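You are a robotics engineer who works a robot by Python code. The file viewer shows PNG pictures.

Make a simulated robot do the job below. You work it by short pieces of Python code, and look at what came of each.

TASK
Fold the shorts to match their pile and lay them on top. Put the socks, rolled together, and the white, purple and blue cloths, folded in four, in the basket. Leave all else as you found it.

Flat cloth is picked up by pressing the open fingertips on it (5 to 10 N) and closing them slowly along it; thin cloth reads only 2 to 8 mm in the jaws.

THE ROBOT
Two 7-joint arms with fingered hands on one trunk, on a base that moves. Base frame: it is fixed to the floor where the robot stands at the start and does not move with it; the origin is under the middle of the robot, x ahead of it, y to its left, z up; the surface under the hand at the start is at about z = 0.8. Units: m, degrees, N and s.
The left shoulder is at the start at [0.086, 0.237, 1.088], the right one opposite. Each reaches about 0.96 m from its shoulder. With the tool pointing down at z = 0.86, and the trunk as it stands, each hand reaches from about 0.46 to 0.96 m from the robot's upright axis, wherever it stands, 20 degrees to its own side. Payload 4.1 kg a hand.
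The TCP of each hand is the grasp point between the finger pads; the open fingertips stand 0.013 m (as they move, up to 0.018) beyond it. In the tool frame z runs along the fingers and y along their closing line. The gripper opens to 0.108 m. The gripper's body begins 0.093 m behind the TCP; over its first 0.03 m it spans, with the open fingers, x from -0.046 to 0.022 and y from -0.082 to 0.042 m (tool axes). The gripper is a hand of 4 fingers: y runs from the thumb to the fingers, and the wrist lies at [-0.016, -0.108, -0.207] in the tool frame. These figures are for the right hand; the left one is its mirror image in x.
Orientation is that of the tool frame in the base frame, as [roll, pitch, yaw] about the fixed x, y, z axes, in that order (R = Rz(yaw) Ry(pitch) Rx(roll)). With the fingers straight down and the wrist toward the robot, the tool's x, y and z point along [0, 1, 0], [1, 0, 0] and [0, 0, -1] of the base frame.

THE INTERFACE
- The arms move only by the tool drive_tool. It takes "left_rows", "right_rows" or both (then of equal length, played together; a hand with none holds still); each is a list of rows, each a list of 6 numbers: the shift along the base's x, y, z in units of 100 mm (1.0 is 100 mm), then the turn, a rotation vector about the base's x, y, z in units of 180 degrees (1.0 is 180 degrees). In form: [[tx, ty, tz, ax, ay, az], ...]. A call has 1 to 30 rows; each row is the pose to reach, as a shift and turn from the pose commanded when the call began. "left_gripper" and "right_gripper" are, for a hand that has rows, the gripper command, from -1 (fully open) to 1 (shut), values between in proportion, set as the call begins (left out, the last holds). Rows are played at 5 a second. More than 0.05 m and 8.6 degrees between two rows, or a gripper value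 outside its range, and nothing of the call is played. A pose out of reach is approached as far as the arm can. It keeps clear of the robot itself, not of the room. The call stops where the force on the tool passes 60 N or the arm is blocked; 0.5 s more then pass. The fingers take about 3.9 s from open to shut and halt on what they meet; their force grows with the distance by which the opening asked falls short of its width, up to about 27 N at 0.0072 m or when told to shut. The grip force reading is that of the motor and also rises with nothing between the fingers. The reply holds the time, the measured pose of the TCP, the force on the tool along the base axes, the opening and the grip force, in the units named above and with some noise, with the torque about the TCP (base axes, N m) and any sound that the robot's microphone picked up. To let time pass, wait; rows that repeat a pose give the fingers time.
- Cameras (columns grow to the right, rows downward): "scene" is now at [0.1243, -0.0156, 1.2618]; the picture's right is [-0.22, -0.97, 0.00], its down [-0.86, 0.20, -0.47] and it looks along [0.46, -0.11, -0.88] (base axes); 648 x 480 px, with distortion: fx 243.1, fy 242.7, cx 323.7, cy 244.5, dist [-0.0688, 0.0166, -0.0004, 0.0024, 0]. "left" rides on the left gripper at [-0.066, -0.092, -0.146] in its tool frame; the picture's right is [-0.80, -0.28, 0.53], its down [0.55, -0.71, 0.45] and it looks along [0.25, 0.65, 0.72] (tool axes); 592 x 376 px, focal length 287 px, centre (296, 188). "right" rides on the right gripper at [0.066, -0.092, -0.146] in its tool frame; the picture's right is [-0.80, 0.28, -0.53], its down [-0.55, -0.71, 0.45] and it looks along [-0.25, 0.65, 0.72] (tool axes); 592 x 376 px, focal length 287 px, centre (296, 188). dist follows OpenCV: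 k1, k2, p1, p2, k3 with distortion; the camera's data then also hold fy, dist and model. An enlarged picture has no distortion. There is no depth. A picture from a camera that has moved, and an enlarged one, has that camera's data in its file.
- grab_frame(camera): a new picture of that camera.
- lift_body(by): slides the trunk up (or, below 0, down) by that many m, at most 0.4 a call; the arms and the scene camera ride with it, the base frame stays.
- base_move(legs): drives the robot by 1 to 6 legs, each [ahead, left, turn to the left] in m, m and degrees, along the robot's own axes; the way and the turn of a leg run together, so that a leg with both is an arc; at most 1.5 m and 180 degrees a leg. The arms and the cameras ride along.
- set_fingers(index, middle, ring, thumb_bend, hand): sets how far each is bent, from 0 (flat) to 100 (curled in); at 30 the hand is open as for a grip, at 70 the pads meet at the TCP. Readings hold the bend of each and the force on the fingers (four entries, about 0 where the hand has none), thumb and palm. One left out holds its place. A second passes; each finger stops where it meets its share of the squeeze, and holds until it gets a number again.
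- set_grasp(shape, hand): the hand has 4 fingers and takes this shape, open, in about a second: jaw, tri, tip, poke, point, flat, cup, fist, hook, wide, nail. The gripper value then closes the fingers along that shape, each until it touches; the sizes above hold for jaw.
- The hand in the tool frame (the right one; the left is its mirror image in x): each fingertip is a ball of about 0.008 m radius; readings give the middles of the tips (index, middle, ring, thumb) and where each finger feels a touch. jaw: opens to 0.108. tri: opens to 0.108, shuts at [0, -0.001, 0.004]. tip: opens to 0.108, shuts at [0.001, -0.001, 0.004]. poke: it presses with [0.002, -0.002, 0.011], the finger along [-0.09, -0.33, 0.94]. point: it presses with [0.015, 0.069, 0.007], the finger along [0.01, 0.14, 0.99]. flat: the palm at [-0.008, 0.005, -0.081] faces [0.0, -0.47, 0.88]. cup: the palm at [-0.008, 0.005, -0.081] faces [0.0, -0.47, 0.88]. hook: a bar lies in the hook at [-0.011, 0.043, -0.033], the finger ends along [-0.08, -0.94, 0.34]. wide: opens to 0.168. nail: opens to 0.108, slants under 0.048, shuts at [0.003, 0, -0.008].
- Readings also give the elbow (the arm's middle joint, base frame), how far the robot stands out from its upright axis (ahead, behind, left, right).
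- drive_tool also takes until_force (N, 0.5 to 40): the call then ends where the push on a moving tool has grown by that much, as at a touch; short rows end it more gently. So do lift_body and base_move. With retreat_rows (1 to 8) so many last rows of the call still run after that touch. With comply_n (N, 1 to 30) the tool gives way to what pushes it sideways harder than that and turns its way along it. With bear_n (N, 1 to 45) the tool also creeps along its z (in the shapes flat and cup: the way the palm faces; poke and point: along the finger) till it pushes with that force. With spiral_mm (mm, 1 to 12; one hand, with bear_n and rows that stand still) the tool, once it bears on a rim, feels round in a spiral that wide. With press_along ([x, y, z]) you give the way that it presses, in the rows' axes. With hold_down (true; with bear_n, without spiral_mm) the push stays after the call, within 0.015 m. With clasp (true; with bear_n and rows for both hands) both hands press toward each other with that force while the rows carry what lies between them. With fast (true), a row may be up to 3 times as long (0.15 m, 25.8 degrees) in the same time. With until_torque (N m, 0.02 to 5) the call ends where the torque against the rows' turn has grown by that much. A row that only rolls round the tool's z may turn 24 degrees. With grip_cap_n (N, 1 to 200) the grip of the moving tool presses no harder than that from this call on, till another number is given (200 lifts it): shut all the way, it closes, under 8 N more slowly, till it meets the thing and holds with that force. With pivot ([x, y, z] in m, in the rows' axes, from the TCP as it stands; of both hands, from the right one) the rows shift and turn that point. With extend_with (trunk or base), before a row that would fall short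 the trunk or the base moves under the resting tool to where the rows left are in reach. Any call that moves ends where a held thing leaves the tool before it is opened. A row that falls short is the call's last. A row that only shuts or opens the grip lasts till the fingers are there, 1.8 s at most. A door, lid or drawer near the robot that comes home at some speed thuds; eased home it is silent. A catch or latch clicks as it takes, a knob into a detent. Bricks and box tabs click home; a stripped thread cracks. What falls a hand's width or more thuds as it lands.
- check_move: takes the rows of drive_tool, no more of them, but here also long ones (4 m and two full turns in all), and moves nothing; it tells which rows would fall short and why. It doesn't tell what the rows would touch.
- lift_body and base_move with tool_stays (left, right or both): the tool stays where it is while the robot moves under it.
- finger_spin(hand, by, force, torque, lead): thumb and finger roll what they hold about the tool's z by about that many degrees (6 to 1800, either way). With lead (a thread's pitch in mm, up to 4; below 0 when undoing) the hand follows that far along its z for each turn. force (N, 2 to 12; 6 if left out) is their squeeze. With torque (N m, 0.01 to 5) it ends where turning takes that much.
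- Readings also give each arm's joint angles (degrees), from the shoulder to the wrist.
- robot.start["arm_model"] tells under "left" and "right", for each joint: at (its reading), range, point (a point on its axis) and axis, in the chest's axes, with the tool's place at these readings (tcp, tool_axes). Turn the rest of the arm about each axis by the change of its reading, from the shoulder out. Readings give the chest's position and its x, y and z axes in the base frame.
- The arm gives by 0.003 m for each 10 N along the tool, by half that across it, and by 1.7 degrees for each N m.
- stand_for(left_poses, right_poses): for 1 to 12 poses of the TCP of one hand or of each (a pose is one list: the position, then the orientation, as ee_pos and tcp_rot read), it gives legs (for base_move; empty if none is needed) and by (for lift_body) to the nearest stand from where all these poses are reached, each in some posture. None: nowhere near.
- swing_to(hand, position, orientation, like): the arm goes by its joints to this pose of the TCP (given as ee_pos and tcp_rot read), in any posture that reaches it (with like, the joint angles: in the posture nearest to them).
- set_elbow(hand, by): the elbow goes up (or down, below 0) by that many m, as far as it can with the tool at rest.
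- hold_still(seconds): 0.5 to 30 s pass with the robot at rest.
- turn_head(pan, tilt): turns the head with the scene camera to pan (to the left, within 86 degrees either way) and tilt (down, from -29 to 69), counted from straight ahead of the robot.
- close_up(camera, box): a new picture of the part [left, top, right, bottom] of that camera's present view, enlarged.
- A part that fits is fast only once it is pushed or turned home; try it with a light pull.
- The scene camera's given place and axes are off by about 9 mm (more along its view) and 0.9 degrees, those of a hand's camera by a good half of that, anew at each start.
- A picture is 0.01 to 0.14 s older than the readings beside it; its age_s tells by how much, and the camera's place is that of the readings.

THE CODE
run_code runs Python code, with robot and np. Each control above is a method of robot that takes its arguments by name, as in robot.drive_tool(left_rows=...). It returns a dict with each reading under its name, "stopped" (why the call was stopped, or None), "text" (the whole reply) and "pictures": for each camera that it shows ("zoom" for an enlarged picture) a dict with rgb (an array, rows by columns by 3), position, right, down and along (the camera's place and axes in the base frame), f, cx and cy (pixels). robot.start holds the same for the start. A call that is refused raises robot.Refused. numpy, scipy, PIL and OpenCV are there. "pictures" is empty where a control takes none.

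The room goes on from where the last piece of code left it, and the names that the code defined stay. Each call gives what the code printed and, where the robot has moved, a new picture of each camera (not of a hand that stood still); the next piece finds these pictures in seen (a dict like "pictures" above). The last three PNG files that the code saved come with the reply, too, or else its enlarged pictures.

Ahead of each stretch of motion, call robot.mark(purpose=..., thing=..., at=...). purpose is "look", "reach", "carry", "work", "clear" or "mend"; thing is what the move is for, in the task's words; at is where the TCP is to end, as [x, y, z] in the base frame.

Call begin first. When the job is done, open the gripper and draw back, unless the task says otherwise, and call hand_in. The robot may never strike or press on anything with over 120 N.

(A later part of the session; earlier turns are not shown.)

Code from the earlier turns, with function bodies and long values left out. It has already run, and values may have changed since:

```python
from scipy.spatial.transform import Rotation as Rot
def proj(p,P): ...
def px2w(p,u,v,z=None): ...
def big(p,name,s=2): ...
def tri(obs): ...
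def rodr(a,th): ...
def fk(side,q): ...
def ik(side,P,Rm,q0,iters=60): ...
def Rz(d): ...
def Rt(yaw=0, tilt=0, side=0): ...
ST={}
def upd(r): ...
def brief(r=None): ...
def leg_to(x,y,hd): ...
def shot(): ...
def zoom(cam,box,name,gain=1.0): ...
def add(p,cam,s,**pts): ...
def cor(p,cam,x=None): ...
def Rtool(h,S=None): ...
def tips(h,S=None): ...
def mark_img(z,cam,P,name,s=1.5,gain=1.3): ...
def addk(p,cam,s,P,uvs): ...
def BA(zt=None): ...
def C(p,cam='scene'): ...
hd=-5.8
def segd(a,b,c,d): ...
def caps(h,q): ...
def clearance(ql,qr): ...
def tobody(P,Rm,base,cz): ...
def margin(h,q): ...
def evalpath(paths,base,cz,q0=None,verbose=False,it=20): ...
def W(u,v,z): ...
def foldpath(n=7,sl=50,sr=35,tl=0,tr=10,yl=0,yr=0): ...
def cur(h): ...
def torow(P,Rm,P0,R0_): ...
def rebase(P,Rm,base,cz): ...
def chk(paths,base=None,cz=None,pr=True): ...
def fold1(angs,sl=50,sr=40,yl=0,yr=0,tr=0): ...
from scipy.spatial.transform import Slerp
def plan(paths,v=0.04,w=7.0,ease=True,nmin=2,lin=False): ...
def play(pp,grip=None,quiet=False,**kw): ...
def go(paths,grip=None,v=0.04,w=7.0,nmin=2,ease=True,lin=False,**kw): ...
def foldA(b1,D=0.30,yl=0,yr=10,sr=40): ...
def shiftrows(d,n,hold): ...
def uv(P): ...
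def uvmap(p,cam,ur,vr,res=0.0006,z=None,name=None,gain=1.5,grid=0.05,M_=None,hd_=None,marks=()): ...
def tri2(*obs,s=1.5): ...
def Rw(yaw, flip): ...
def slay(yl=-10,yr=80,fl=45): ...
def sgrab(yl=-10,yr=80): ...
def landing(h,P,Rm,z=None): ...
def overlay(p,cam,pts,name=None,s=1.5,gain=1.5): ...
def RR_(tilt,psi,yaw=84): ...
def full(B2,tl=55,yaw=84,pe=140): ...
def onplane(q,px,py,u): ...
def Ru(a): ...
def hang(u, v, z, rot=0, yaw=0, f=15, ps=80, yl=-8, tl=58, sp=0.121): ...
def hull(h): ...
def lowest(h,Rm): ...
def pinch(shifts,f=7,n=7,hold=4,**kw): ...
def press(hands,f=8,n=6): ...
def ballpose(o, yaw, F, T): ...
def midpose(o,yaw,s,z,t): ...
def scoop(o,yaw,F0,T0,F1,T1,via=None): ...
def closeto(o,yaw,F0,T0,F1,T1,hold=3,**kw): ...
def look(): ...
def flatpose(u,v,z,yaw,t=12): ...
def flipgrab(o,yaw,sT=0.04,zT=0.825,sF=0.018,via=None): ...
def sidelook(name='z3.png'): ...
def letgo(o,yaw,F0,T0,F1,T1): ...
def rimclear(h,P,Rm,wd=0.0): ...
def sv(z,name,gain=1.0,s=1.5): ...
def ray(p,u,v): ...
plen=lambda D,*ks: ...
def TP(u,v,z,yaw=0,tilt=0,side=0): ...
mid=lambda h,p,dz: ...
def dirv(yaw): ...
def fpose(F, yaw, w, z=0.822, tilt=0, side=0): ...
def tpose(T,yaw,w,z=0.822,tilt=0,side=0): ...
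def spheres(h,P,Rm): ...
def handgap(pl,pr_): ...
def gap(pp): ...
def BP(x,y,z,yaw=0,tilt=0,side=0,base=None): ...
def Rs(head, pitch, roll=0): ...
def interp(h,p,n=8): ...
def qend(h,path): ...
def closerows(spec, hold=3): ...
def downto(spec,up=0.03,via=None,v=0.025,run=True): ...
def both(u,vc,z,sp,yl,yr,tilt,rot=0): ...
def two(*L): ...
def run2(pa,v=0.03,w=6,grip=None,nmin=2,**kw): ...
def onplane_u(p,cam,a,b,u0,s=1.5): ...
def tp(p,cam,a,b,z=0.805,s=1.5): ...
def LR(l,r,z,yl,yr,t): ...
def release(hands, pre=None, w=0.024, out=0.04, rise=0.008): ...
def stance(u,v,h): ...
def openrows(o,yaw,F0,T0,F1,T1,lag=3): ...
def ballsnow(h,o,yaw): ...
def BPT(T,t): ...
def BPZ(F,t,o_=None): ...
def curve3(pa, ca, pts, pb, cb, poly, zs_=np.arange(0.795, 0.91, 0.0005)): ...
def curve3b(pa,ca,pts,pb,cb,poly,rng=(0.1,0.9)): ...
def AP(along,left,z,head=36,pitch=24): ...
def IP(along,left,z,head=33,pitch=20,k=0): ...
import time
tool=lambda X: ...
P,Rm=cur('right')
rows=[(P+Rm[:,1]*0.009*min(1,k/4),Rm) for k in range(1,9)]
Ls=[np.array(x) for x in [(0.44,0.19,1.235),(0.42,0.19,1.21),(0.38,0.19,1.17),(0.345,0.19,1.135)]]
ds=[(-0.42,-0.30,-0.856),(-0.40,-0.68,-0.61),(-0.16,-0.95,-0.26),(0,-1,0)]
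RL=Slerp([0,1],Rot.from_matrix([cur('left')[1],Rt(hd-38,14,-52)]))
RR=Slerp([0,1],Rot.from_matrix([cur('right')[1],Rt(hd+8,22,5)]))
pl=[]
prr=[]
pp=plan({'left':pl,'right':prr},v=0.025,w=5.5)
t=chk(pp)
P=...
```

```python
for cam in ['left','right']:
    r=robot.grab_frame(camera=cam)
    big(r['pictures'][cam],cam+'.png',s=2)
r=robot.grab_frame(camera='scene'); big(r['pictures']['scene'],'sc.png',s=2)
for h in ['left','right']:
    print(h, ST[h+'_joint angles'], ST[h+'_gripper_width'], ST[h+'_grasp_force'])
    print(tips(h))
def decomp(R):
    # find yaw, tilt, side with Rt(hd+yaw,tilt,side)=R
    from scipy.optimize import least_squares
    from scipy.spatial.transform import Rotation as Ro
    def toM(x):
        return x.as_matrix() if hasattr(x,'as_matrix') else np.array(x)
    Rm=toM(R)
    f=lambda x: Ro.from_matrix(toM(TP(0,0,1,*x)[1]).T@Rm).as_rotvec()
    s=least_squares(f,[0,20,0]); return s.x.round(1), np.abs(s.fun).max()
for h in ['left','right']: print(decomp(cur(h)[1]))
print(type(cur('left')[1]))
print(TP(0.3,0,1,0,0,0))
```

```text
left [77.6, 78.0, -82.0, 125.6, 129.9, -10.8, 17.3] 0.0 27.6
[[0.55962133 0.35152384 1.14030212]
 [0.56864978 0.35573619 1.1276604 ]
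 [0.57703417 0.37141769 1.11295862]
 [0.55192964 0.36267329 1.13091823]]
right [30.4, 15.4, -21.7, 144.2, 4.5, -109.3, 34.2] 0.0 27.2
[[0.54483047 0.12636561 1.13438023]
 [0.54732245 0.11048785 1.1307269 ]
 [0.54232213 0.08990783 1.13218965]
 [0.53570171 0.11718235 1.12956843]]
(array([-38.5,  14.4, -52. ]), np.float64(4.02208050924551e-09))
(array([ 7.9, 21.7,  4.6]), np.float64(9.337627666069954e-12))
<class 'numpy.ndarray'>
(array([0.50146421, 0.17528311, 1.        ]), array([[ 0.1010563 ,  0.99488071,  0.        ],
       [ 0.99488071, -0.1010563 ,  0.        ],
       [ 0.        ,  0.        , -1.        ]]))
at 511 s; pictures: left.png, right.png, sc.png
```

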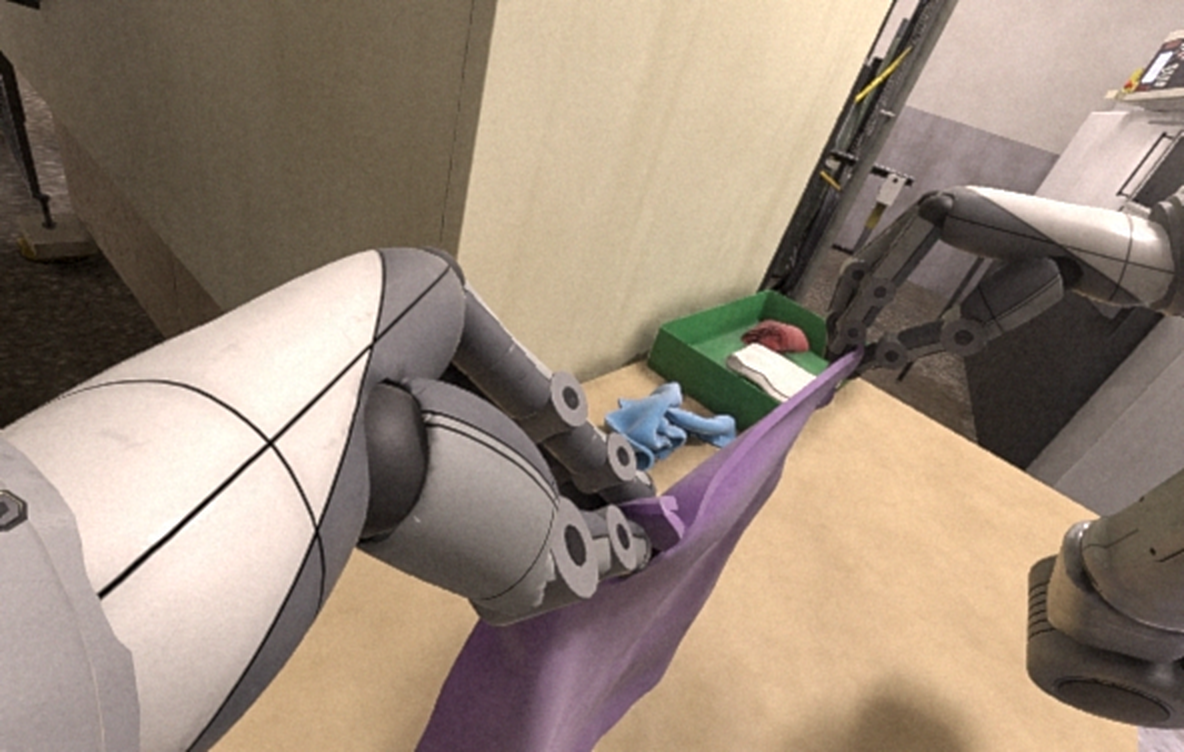

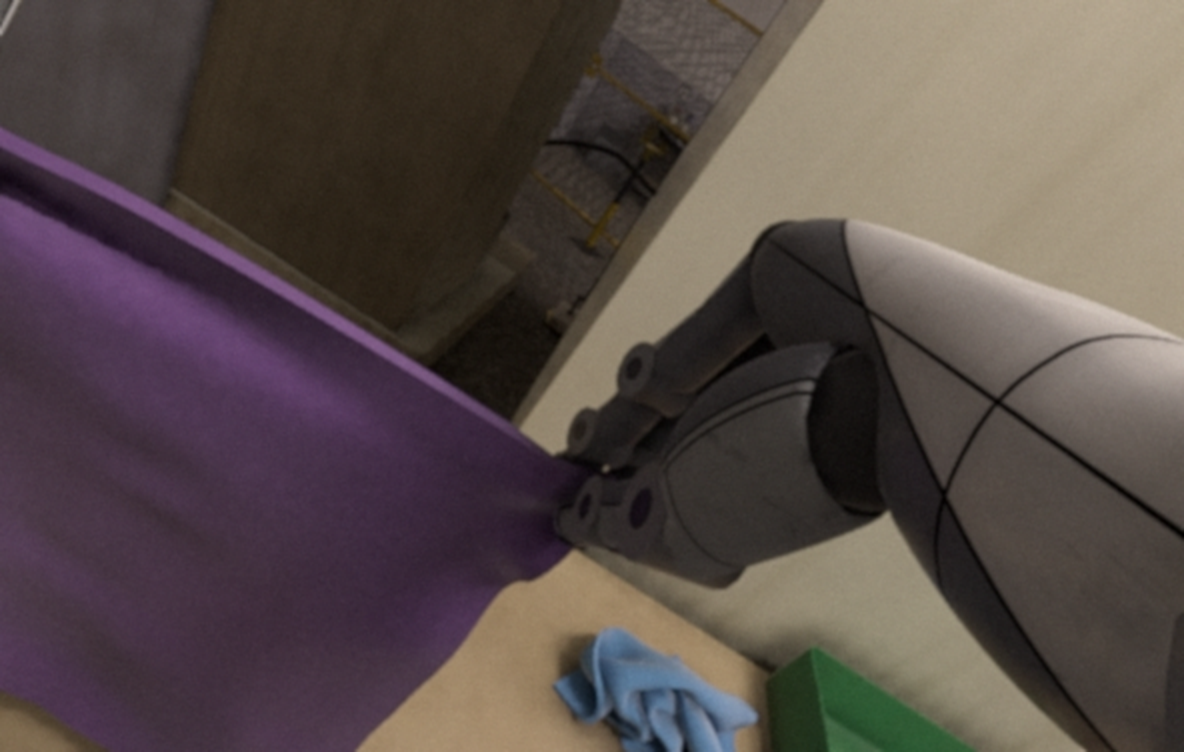

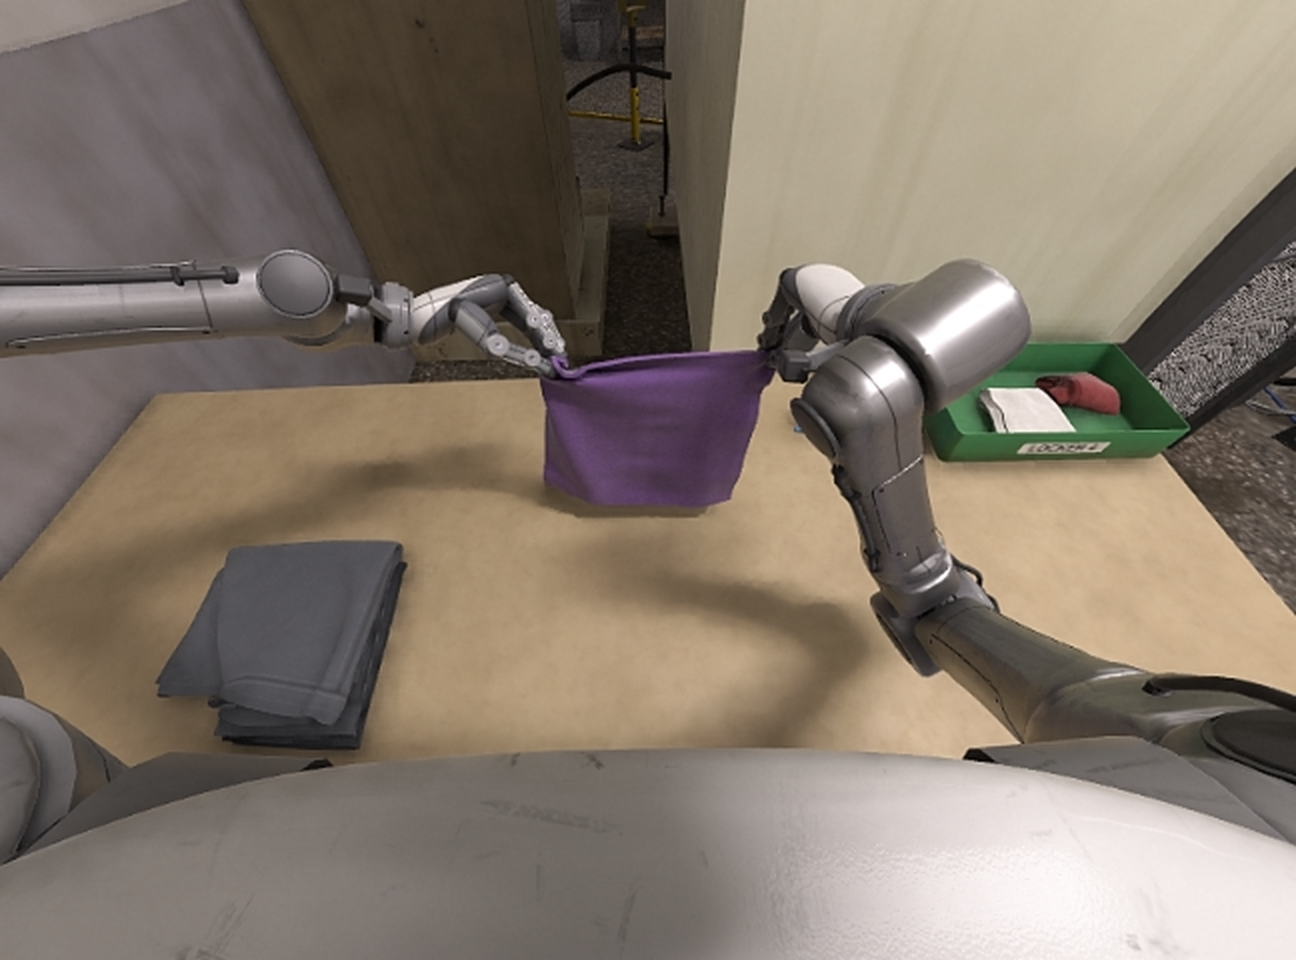

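```python
am=robot.start['arm_model']['right']
print(am.keys() if hasattr(am,'keys') else type(am))
print(am)
print(ST['chest position'],ST['chest axes'], ST['trunk travel left (down, up)'])
def PP(u,z,ol,orr,vl=0.19,vr=-0.055,dul=0,dzl=0):
    return (TP(u+dul,vl,z+dzl,*ol),TP(u,vr,z,*orr))
print(two(PP(0.34,1.1,(-38,14,-52),(8,22,5))))
```

```text
dict_keys(['at', 'range', 'point', 'axis', 'slides', 'tcp', 'tool_axes'])
{'at': [51.32, 59.91, -40.67, 123.13, 49.44, -89.19, 62.86], 'range': [[-66.0, 170.0], [-23.0, 147.0], [-147.0, 147.0], [2.0, 144.0], [-164.0, 164.0], [-115.0, 115.0], [-172.0, 172.0]], 'point': [[0.0657, -0.1658, 0.0005], [0.0826, -0.237, 0.0084], [0.1486, -0.327, -0.0187], [0.3284, -0.5197, -0.0768], [0.3969, -0.437, -0.0521], [0.5264, -0.2671, 0.0428], [0.5598, -0.2671, -0.0009]], 'axis': [[-0.0012, -0.9554, 0.2954], [-0.622, -0.2306, -0.7483], [0.5744, -0.7838, -0.236], [0.0018, -0.287, 0.9579], [0.3716, 0.8895, 0.2658], [0.7065, -0.4567, 0.5406], [0.6074, -0.0005, -0.7944]], 'slides': [False, False, False, False, False, False, False], 'tcp': [0.6361, -0.2509, -0.1634], 'tool_axes': [[0.0009, 1.0, 0.0], [1.0, -0.0009, 0.0071], [0.0071, 0.0, -1.0]]}
[0.013, 0.3155, 1.2813] [[0.9949, -0.1008, -0.0036], [0.1008, 0.9949, -0.001], [0.0037, 0.0006, 1.0]] [-0.788, 0.152]
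{'left': [(array([0.56046014, 0.36026819, 1.1       ]), array([[ 0.42612589,  0.832269  , -0.35460547],
       [ 0.44435997, -0.53398932, -0.71930496],
       [-0.78801075,  0.14894199, -0.5973737 ]]))], 'right': [(array([0.53570134, 0.11652242, 1.1       ]), array([[-0.03824173,  0.92775377,  0.37122838],
       [ 0.99546042,  0.00296751,  0.09513016],
       [ 0.08715574,  0.3731811 , -0.92365564]]))]}
at 511 s; pictures: none, as the robot has not moved
```

```python
pa=two(PP(0.335,1.105,(-38,14,-52),(8,21,5)),
       PP(0.365,1.082,(-39,14,-51),(7,20,4)),
       PP(0.415,1.062,(-40,14,-50),(6,18,3)),
       PP(0.485,1.010,(-41,14,-48),(5,16,2)),
       PP(0.555,0.947,(-43,14,-46),(4,16,1)))
print(chk(pa))
robot.mark(purpose='work',thing='purple cloth',at=[float(x) for x in pa['right'][-1][0]])
r=run2(pa,v=0.018,w=4)
print(ST['right_elbow'],ST['left_elbow'],ST['right_joint angles'],ST['left_joint angles'],ST['chest position'])
zs=zoom('scene',[210,140,450,320],'s.png')
```

```text
every row is in reach
every row is in reach
every row is in reach gap 0.202 (np.float64(0.0), np.float64(0.167), 2)
t 515.8 stop=None base [0.0073, 0.3193, -5.7] chest z 1.281
 left p[0.775, 0.3377, 0.9461] r[166.4, 46.2, 41.6] F[-0.1, -3.6, -1.4] w0.0000 g27.3 ff[0.0, 0.0, 0.1, 0.0, 0.0, 0.0] q[61, 37, -56, 54, 131, -50, -22]
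 right p[0.749, 0.0954, 0.9461] r[163.8, -1.3, 88.5] F[0.5, 3.0, 0.2] w0.0000 g27.5 ff[0.0, 0.1, 0.0, 0.0, 0.0, 0.0] q[32, 13, -22, 93, 1, -68, 31]
[0.285, -0.004, 0.978] [0.4641, 0.656, 1.165] [31.9, 12.7, -22.4, 93.1, 0.9, -67.6, 31.0] [60.6, 37.0, -55.9, 54.4, 131.2, -49.7, -22.4] [0.0147, 0.3148, 1.2811]
at 516 s; pictures: scene, right, left, s.png
```

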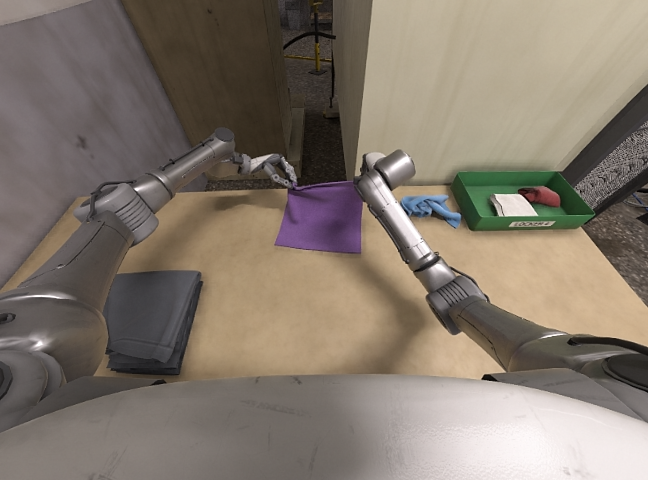

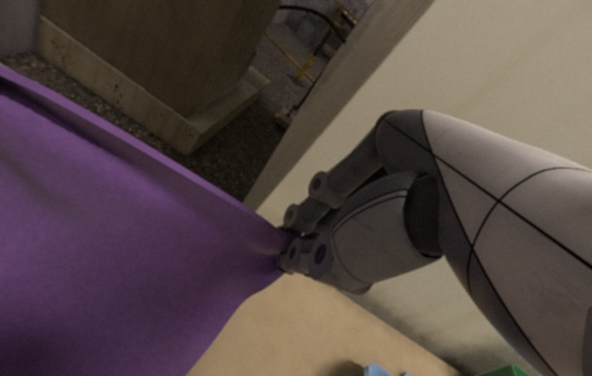

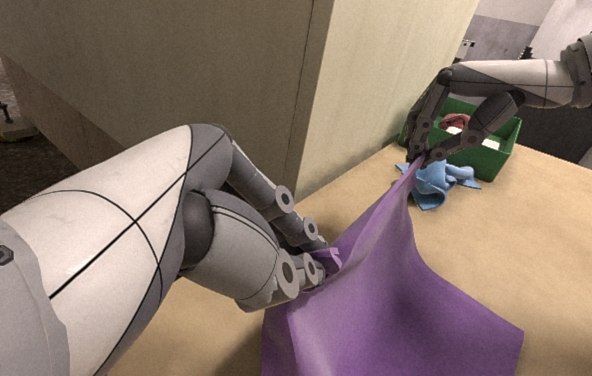

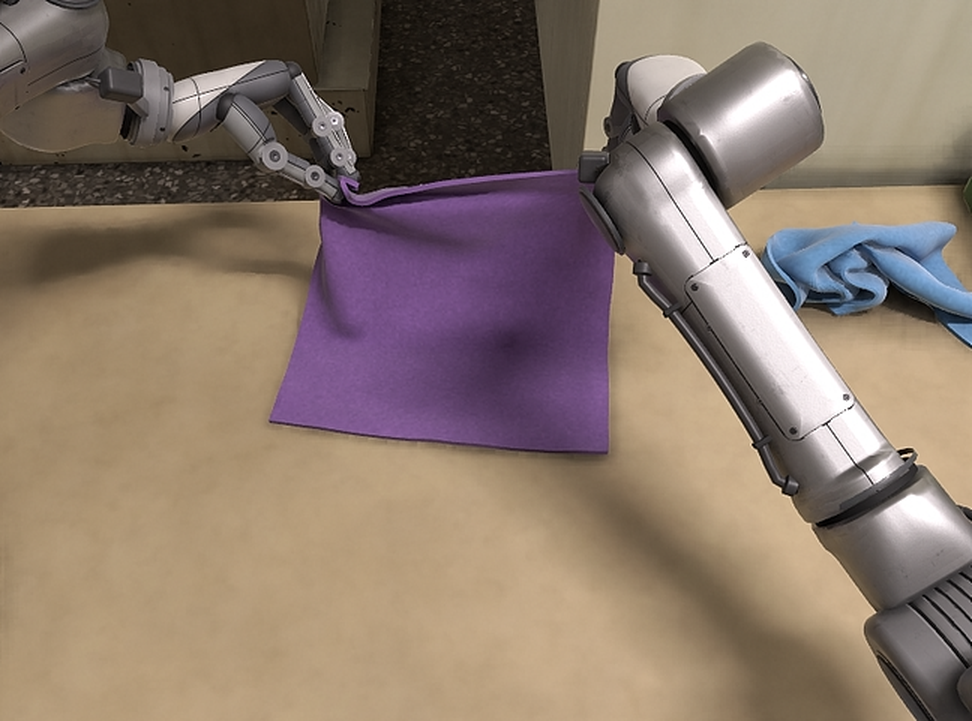

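```python
zs=zoom('scene',[210,140,450,320],'s.png')
cl=tp(zs,'scene',270,422); cr=tp(zs,'scene',608,453)
print(cl,cr,np.linalg.norm(np.array(cl)[:2]-np.array(cr)[:2]))
for a,b in [(440,442),(290,365),(305,315),(609,400),(609,340)]:
    print((a,b),tp(zs,'scene',a,b))
for h in ['left','right']:
    P,R=cur(h); print(h,uv(P),decomp(R)[0])
z2=zoom('scene',[270,160,330,205],'s2.png')
z3=zoom('left',[260,200,400,320],'l2.png')
print(ST['t'])
```

```text
[0.4025 0.2598] [ 0.3613 -0.0333] 0.2959815028004284
(440, 442) [0.3769 0.1101]
(290, 365) [0.4664 0.2478]
(305, 315) [0.5274 0.2388]
(609, 400) [ 0.4175 -0.0401]
(609, 340) [ 0.4869 -0.0475]
left [0.5557 0.1892 0.9461] [-42.6  13.6 -46.2]
right [ 0.5543 -0.0545  0.9461] [ 4.3 16.2  1.3]
515.8
at 516 s; pictures: s.png, s2.png, l2.png
```

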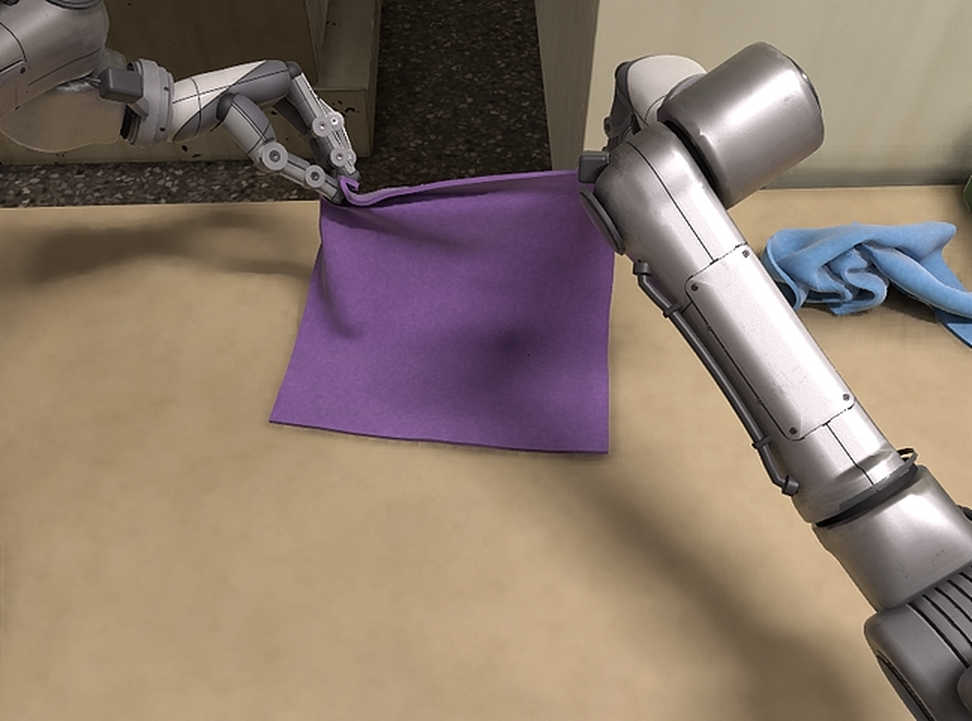

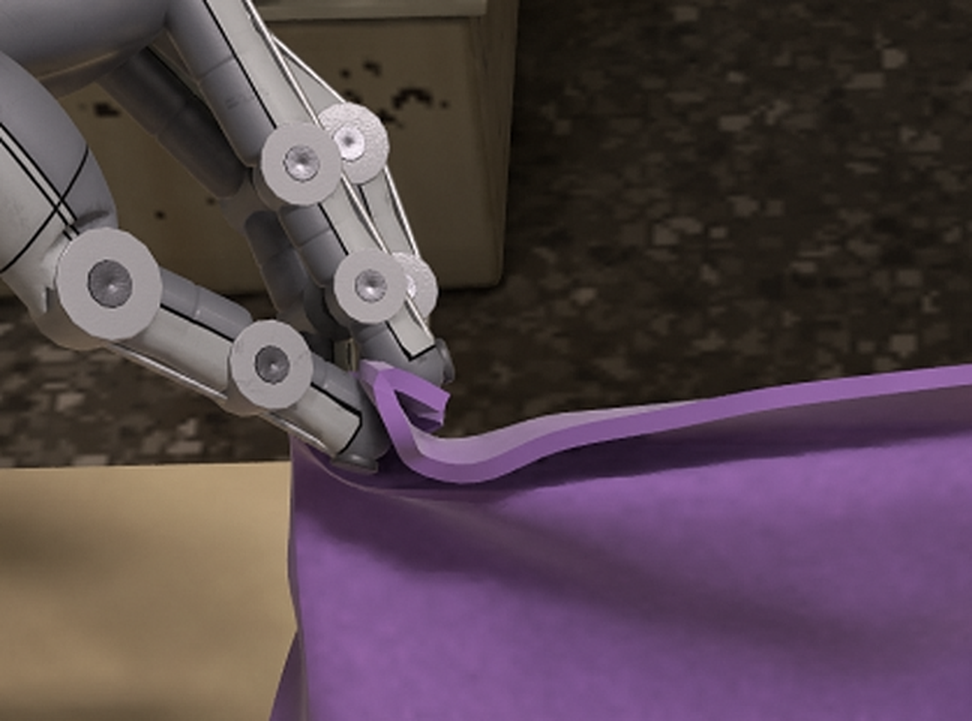

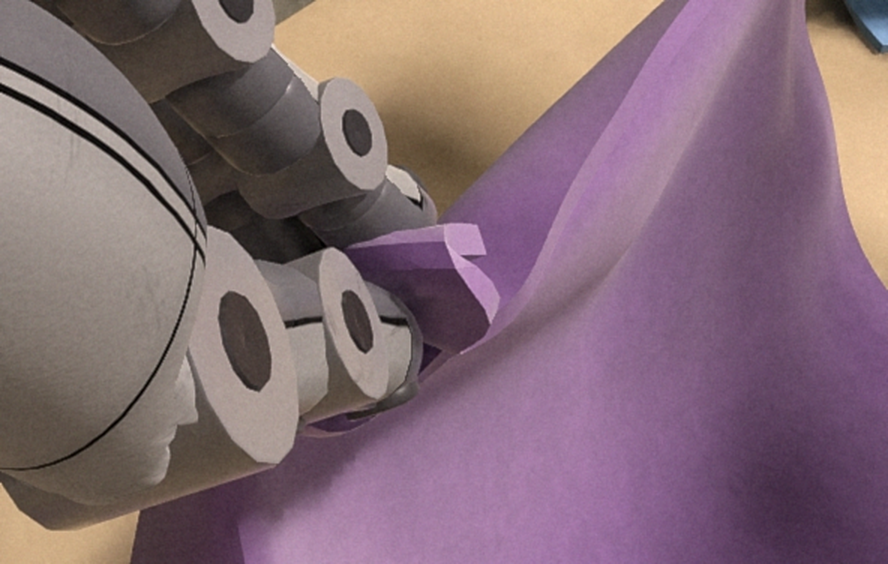

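```python
cl=np.array(cl[:2]); cr=np.array(cr[:2])
e_=(cl-cr)/np.linalg.norm(cl-cr); n_=np.array([e_[1],-e_[0]])
tR=cr+0.018*e_+0.015*n_; tL=tR+0.246*e_
def QQ(d,z,ol,orr,dzl=0.0):
    a=tL+d*n_; b=tR+d*n_
    return (TP(a[0],a[1],z+dzl,*ol),TP(b[0],b[1],z,*orr))
pa=two(QQ(0.130,0.937,(-55,19,-36),(2,22,1)),
       QQ(0.075,0.908,(-72,28,-21),(0,29,0)),
       QQ(0.030,0.866,(-87,38,-6),(-2,36,0)))
full=two(QQ(0.130,0.937,(-55,19,-36),(2,22,1)),
       QQ(0.075,0.908,(-72,28,-21),(0,29,0)),
       QQ(0.030,0.866,(-87,38,-6),(-2,36,0)),
       QQ(0.003,0.828,(-92,42,0),(-3,39,0)))
print(chk(full))
robot.mark(purpose='work',thing='purple cloth',at=[float(x) for x in full['right'][-1][0]])
r=run2(pa,v=0.018,w=5)
print(ST['right_elbow'],ST['left_elbow'],ST['right_joint angles'],ST['left_joint angles'],ST['chest position'])
zs=zoom('scene',[230,160,410,295],'s.png')
```

```text
every row is in reach
every row is in reach
every row is in reach gap 0.199 (np.float64(0.0), np.float64(0.165), 35)
t 519.2 stop=None base [0.0073, 0.3193, -5.7] chest z 1.282
 left p[0.6656, 0.3818, 0.8657] r[141.9, 5.9, -2.7] F[0.2, -3.2, -1.5] w0.0000 g27.0 ff[0.1, 0.0, 0.0, 0.0, 0.0, 0.0] q[42, 38, -40, 64, 132, -66, -85]
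 right p[0.6074, 0.1428, 0.8666] r[144.1, 0.0, 82.0] F[1.5, 1.3, 2.3] w0.0000 g27.2 ff[0.0, 0.0, 0.0, 0.0, 0.0, 0.1] q[5, 13, -38, 101, -47, -49, 65]
[0.108, -0.002, 0.908] [0.396, 0.7049, 1.08] [5.2, 13.1, -38.4, 101.1, -47.4, -49.2, 65.1] [42.2, 38.5, -40.5, 64.3, 132.4, -65.7, -84.6] [0.0131, 0.3152, 1.2815]
at 519 s; pictures: scene, right, left, s.png
```

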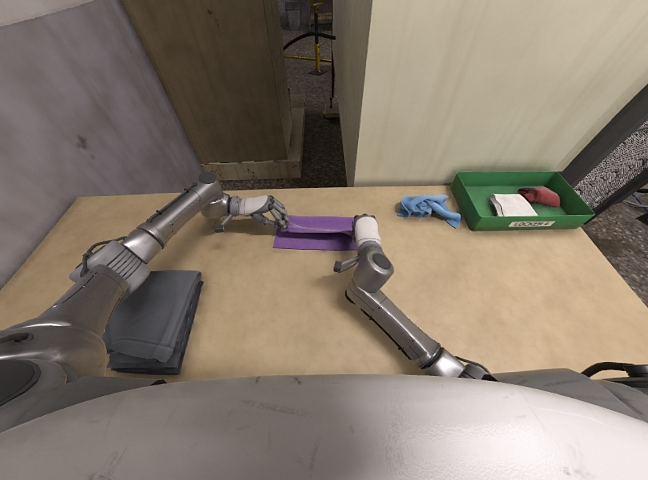

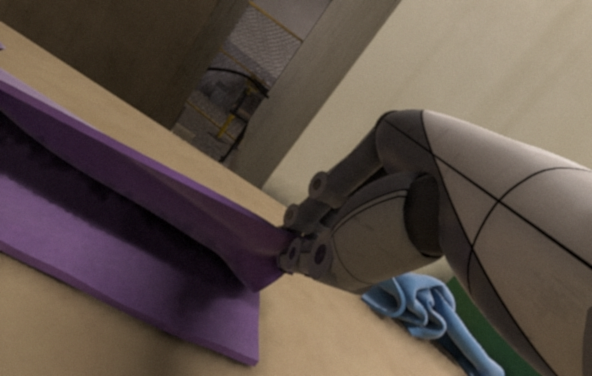

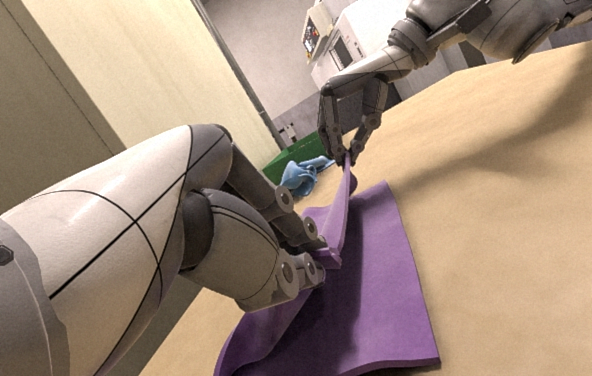

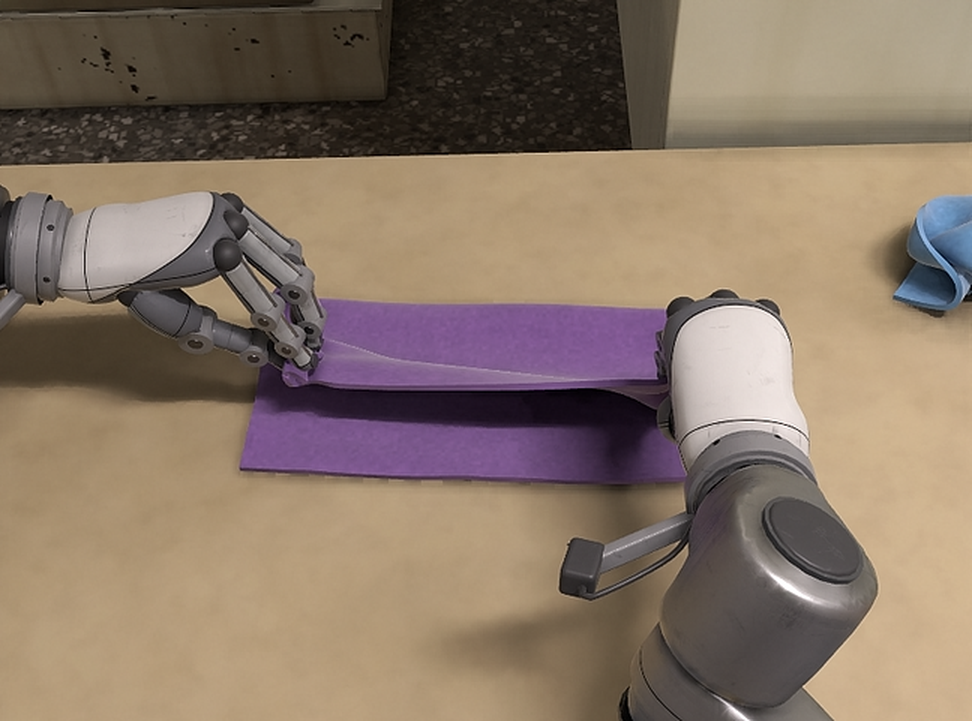

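```python
print('scene L',tp(zs,'scene',240,468,z=0.804), 'mid',tp(zs,'scene',460,477,z=0.804),'right',tp(zs,'scene',680,481,z=0.804))
zl=zoom('left',[230,150,480,376],'l.png')
zr=zoom('right',[100,170,350,376],'r.png',gain=1.8)
print(zl['rgb'].shape,zr['rgb'].shape)
print('Lcam L',tp(seen['left'],'left',439,360,z=0.804,s=1),'Lcam R',tp(seen['left'],'left',387,181,z=0.804,s=1))
print('Rcam R',tp(seen['right'],'right',258,360,z=0.804,s=1),tp(seen['right'],'right',0,248,z=0.804,s=1),tp(seen['right'],'right',259,295,z=0.804,s=1))
for h in ['left','right']:
    print(h,[uv(t).round(4) for t in tips(h)])
```

```text
scene L [0.3932 0.2653] mid [0.3818 0.1218] right [ 0.3746 -0.0196]
(376, 592, 3) (376, 592, 3)
Lcam L [0.3907 0.2649] Lcam R [ 0.3709 -0.0275]
Rcam R [ 0.3766 -0.0331] [0.3768 0.1076] [ 0.4336 -0.0338]
left [array([0.4331, 0.2182, 0.8638]), array([0.449 , 0.2156, 0.8632]), array([0.4708, 0.2231, 0.863 ]), array([0.4405, 0.2293, 0.8542])]
right [array([ 0.4135, -0.0119,  0.8657]), array([ 0.4153, -0.0282,  0.8639]), array([ 0.4082, -0.0481,  0.8655]), array([ 0.4036, -0.0198,  0.8585])]
at 519 s; pictures: l.png, r.png
```

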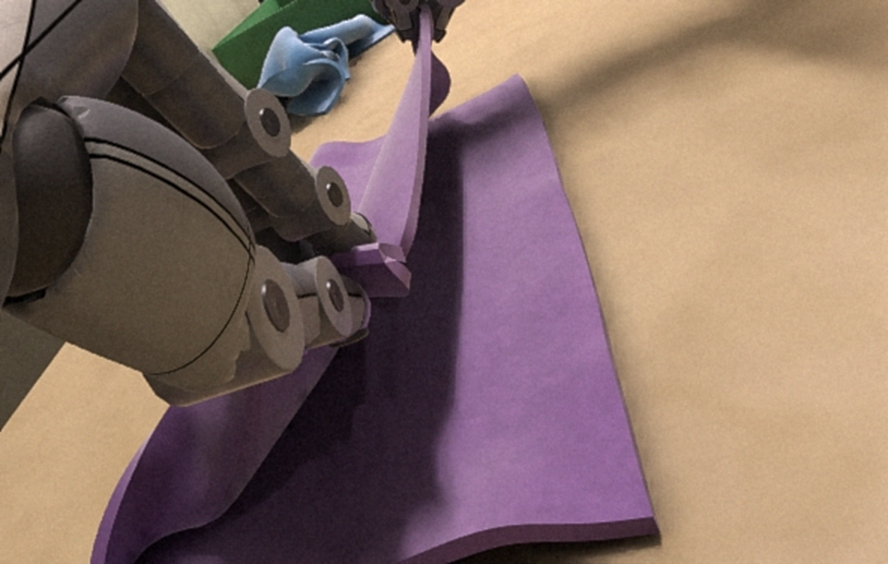

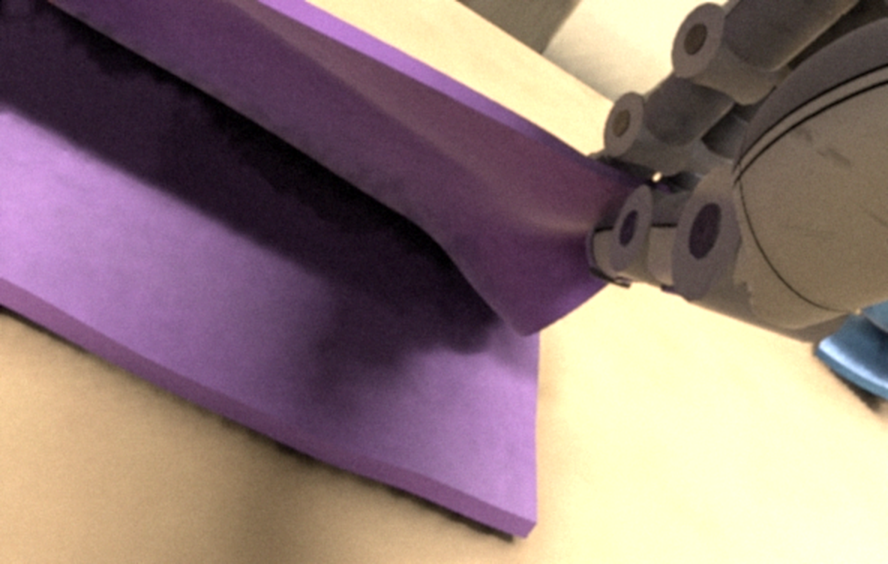

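```python
cl=np.array([0.392,0.265]); cr=np.array([0.373,-0.031])
e_=(cl-cr)/np.linalg.norm(cl-cr); n_=np.array([e_[1],-e_[0]])
tR=cr+0.018*e_+0.011*n_; tL=tR+0.246*e_+0.005*n_
print(tL,tR)
pa=two(QQ(0.008,0.843,(-91,41,-2),(-3,39,0)),QQ(0.0,0.827,(-93,42,0),(-3,41,0),dzl=0.002))
robot.mark(purpose='work',thing='purple cloth',at=[float(x) for x in pa['right'][-1][0]])
r=run2(pa,v=0.014,w=4)
print(ST['right_elbow'])
zl=zoom('left',[230,150,480,376],'l.png')
zr=zoom('right',[100,150,350,376],'r.png',gain=1.8)
zs=zoom('scene',[250,185,390,290],'s.png')
```

```text
[0.40587828 0.23143288] [ 0.38513044 -0.0137416 ]
every row is in reach gap 0.199 (np.float64(0.0), np.float64(0.167), 30)
t 520.9 stop=None base [0.0073, 0.3193, -5.7] chest z 1.281
 left p[0.6298, 0.3953, 0.8291] r[137.9, 0.2, -8.8] F[0.5, -2.6, -1.3] w0.0000 g27.3 ff[0.1, 0.0, 0.0, 0.0, 0.1, 0.1] q[38, 36, -37, 60, 133, -74, -97]
 right p[0.5845, 0.1527, 0.8267] r[139.2, 0.2, 81.1] F[0.0, 1.4, 2.2] w0.0000 g27.3 ff[0.1, 0.0, 0.1, 0.0, 0.1, 0.0] q[1, 13, -40, 94, -66, -43, 82]
[0.077, 0.003, 0.904]
at 521 s; pictures: scene, right, left, l.png, r.png, s.png
```

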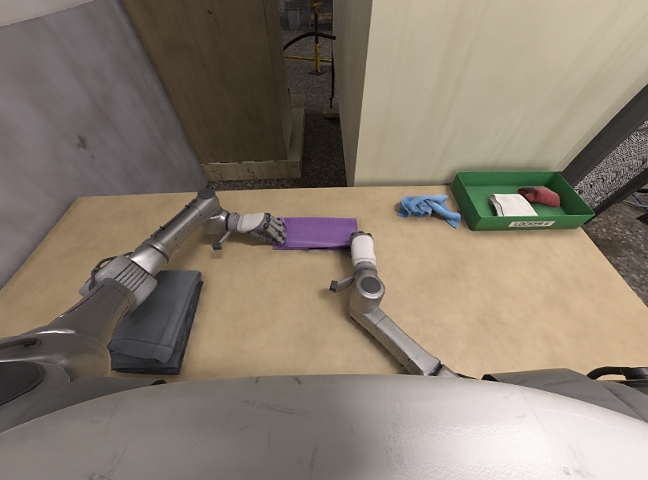

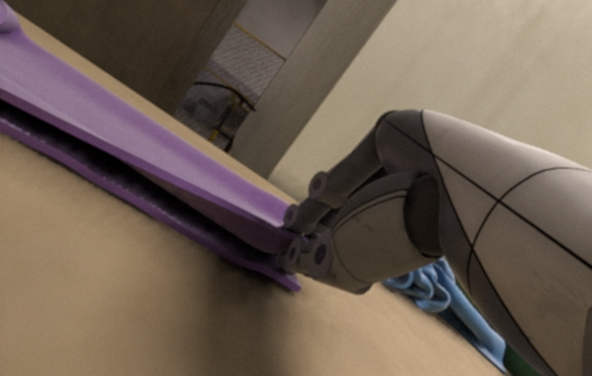

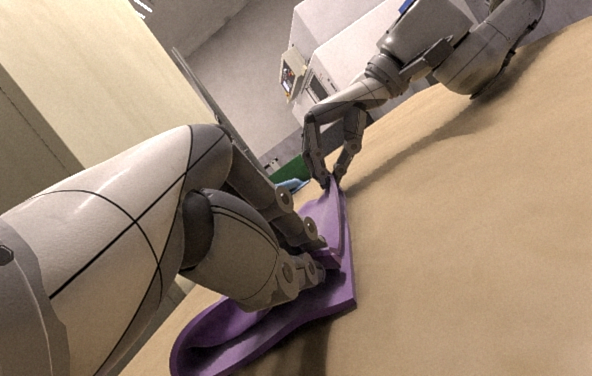

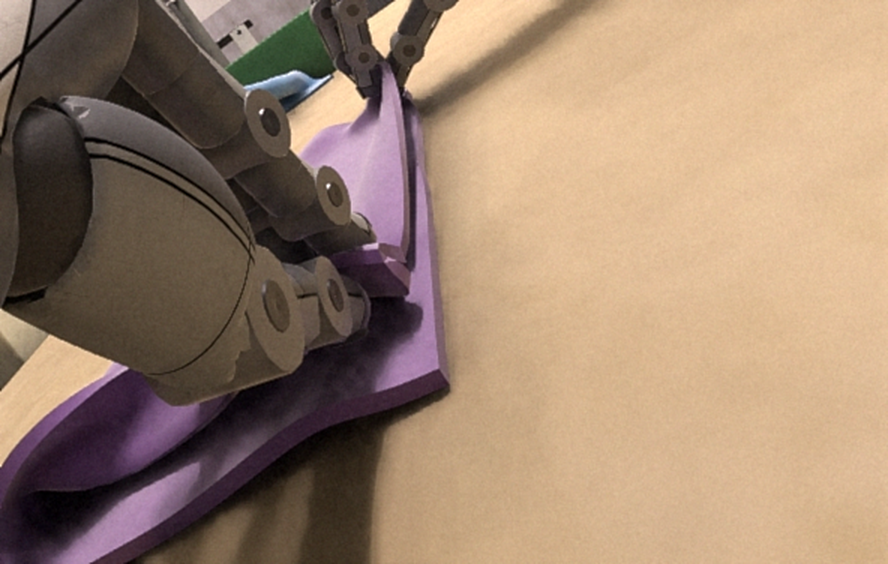

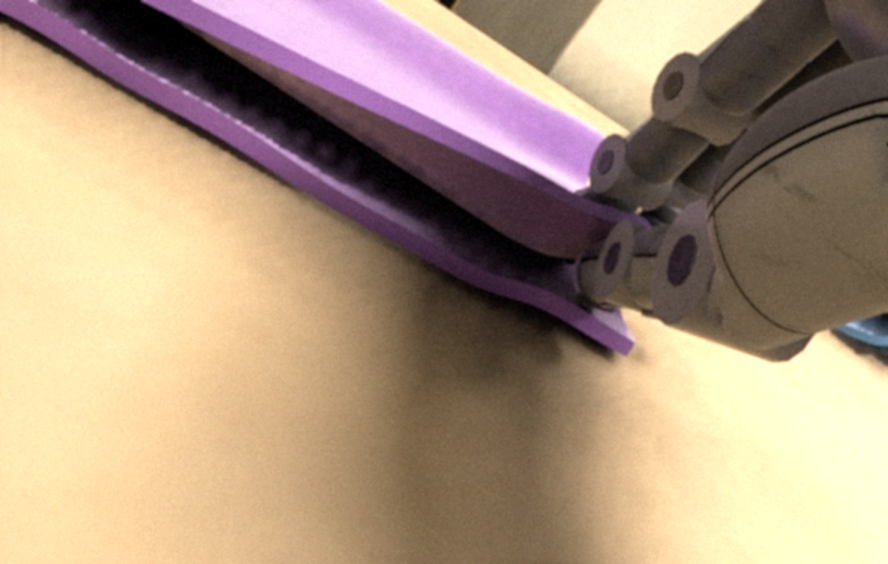

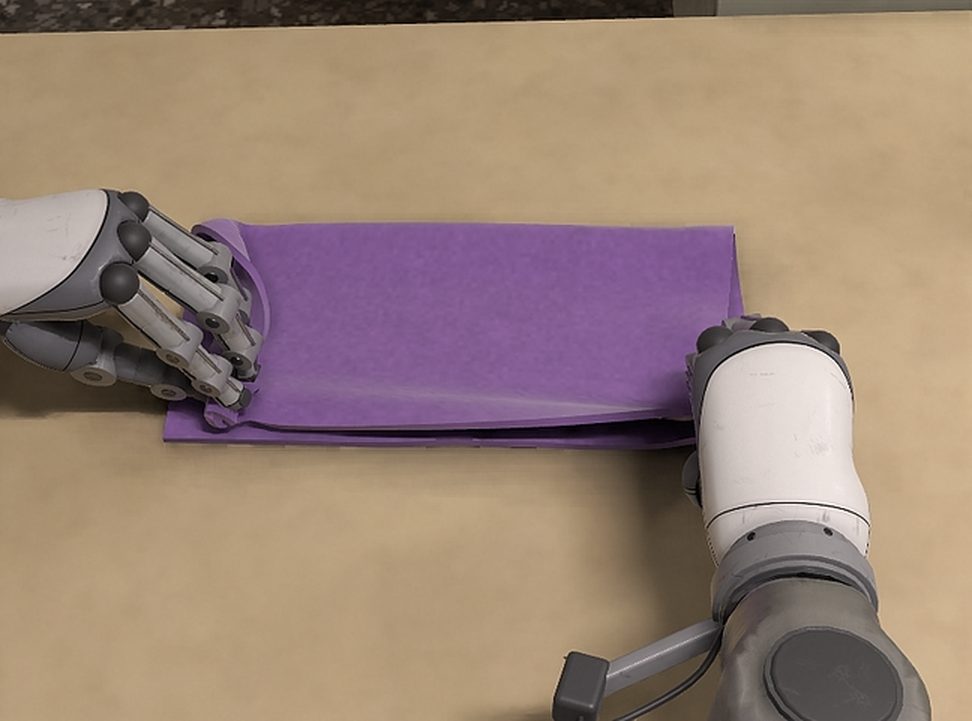

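```python
z2=zoom('scene',[262,208,312,256],'s2.png',gain=1.3)
zl=zoom('left',[150,220,380,376],'l.png',gain=1.6)
for h in ['left','right']:
    print(h,[uv(t).round(4) for t in tips(h)])
```

```text
left [array([0.396 , 0.2288, 0.8265]), array([0.4115, 0.2247, 0.8277]), array([0.4339, 0.2299, 0.8293]), array([0.4054, 0.2384, 0.817 ])]
right [array([ 0.3899, -0.0044,  0.8262]), array([ 0.3916, -0.0208,  0.8246]), array([ 0.3841, -0.0406,  0.8258]), array([ 0.3806, -0.0123,  0.8182])]
at 521 s; pictures: s2.png, l.png
```

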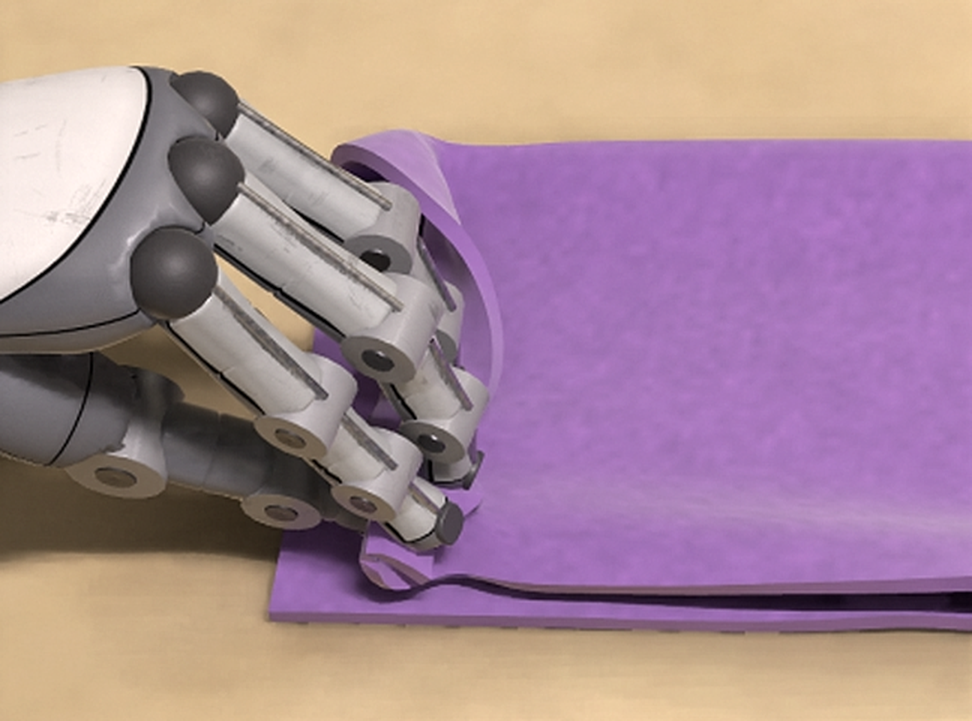

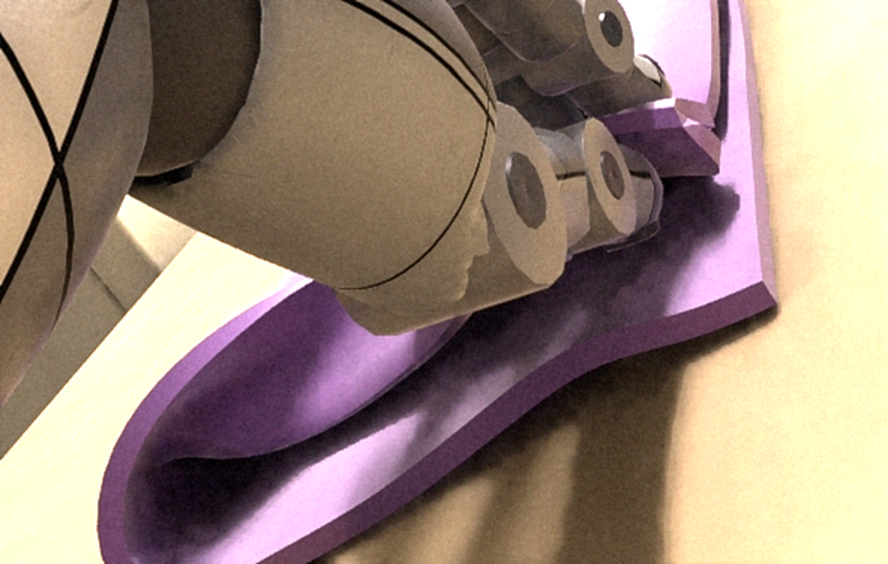

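```python
def relrows(yaw,n_open=7,n_out=5,out=0.045,rise0=0.005,rise1=0.006,lead=0.004):
    d=np.array(W(np.cos(np.radians(yaw)),np.sin(np.radians(yaw)),0))-np.array(W(0,0,0))
    rows=[]
    for i in range(n_open):
        f=max(0,(i-1)/(n_open-2)) 
        rows.append(list((-d*lead*f*f+np.array([0,0,rise0*f]))*10)+[0,0,0])
    for i in range(1,n_out+1):
        f=i/n_out
        rows.append(list((-d*(lead+(out-lead)*f**1.2)+np.array([0,0,rise0+rise1*f*f]))*10)+[0,0,0])
    return rows,d
rl,dl=relrows(-93,out=0.05,rise0=0.004,rise1=0.004,n_out=6); rr,dr=relrows(-3,out=0.045,n_out=6)
for rows,d in ((rl,dl),(rr,dr)):
    b=np.array(rows[-1][:3])/10
    for k,(o,zup) in enumerate([(0.008,0.008),(0.014,0.024),(0.017,0.042),(0.018,0.052)]):
        rows.append(list((b-d*o+np.array([0,0,zup]))*10)+[0,0,0])
print(np.round(rl,3)[:,:3]); 
robot.mark(purpose='clear',thing='purple cloth',at=[float(x) for x in cur('right')[0]+np.array(rr[-1][:3])/10])
r=robot.drive_tool(left_rows=[[float(x) for x in a] for a in rl],right_rows=[[float(x) for x in a] for a in rr],left_gripper=0.6,right_gripper=0.55)
brief(r)
zs=zoom('scene',[250,185,390,290],'s.png')
print(ST['t'])
```

```text
[[0.    0.    0.   ]
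 [0.    0.    0.   ]
 [0.    0.002 0.008]
 [0.001 0.006 0.016]
 [0.002 0.014 0.024]
 [0.004 0.025 0.032]
 [0.006 0.04  0.04 ]
 [0.014 0.092 0.041]
 [0.025 0.161 0.044]
 [0.037 0.237 0.05 ]
 [0.049 0.319 0.058]
 [0.063 0.405 0.068]
 [0.076 0.494 0.08 ]
 [0.089 0.573 0.16 ]
 [0.098 0.632 0.32 ]
 [0.103 0.662 0.5  ]
 [0.104 0.672 0.6  ]]
t 526.2 stop=None base [0.0073, 0.3193, -5.7] chest z 1.281
 left p[0.6405, 0.4626, 0.8905] r[138.1, 0.2, -8.8] F[1.6, -0.6, -2.5] w0.0224 g0.1 ff[0.0, 0.1, 0.0, 0.0, 0.0, 0.0] q[38, 44, -34, 65, 136, -78, -93]
 right p[0.5223, 0.1615, 0.8898] r[139.2, 0.2, 81.2] F[-0.7, -1.4, 0.4] w0.0248 g0.0 ff[0.0, 0.0, 0.0, 0.0, 0.0, 0.0] q[-6, 13, -43, 111, -61, -50, 69]
526.2
at 526 s; pictures: scene, right, left, s.png
```

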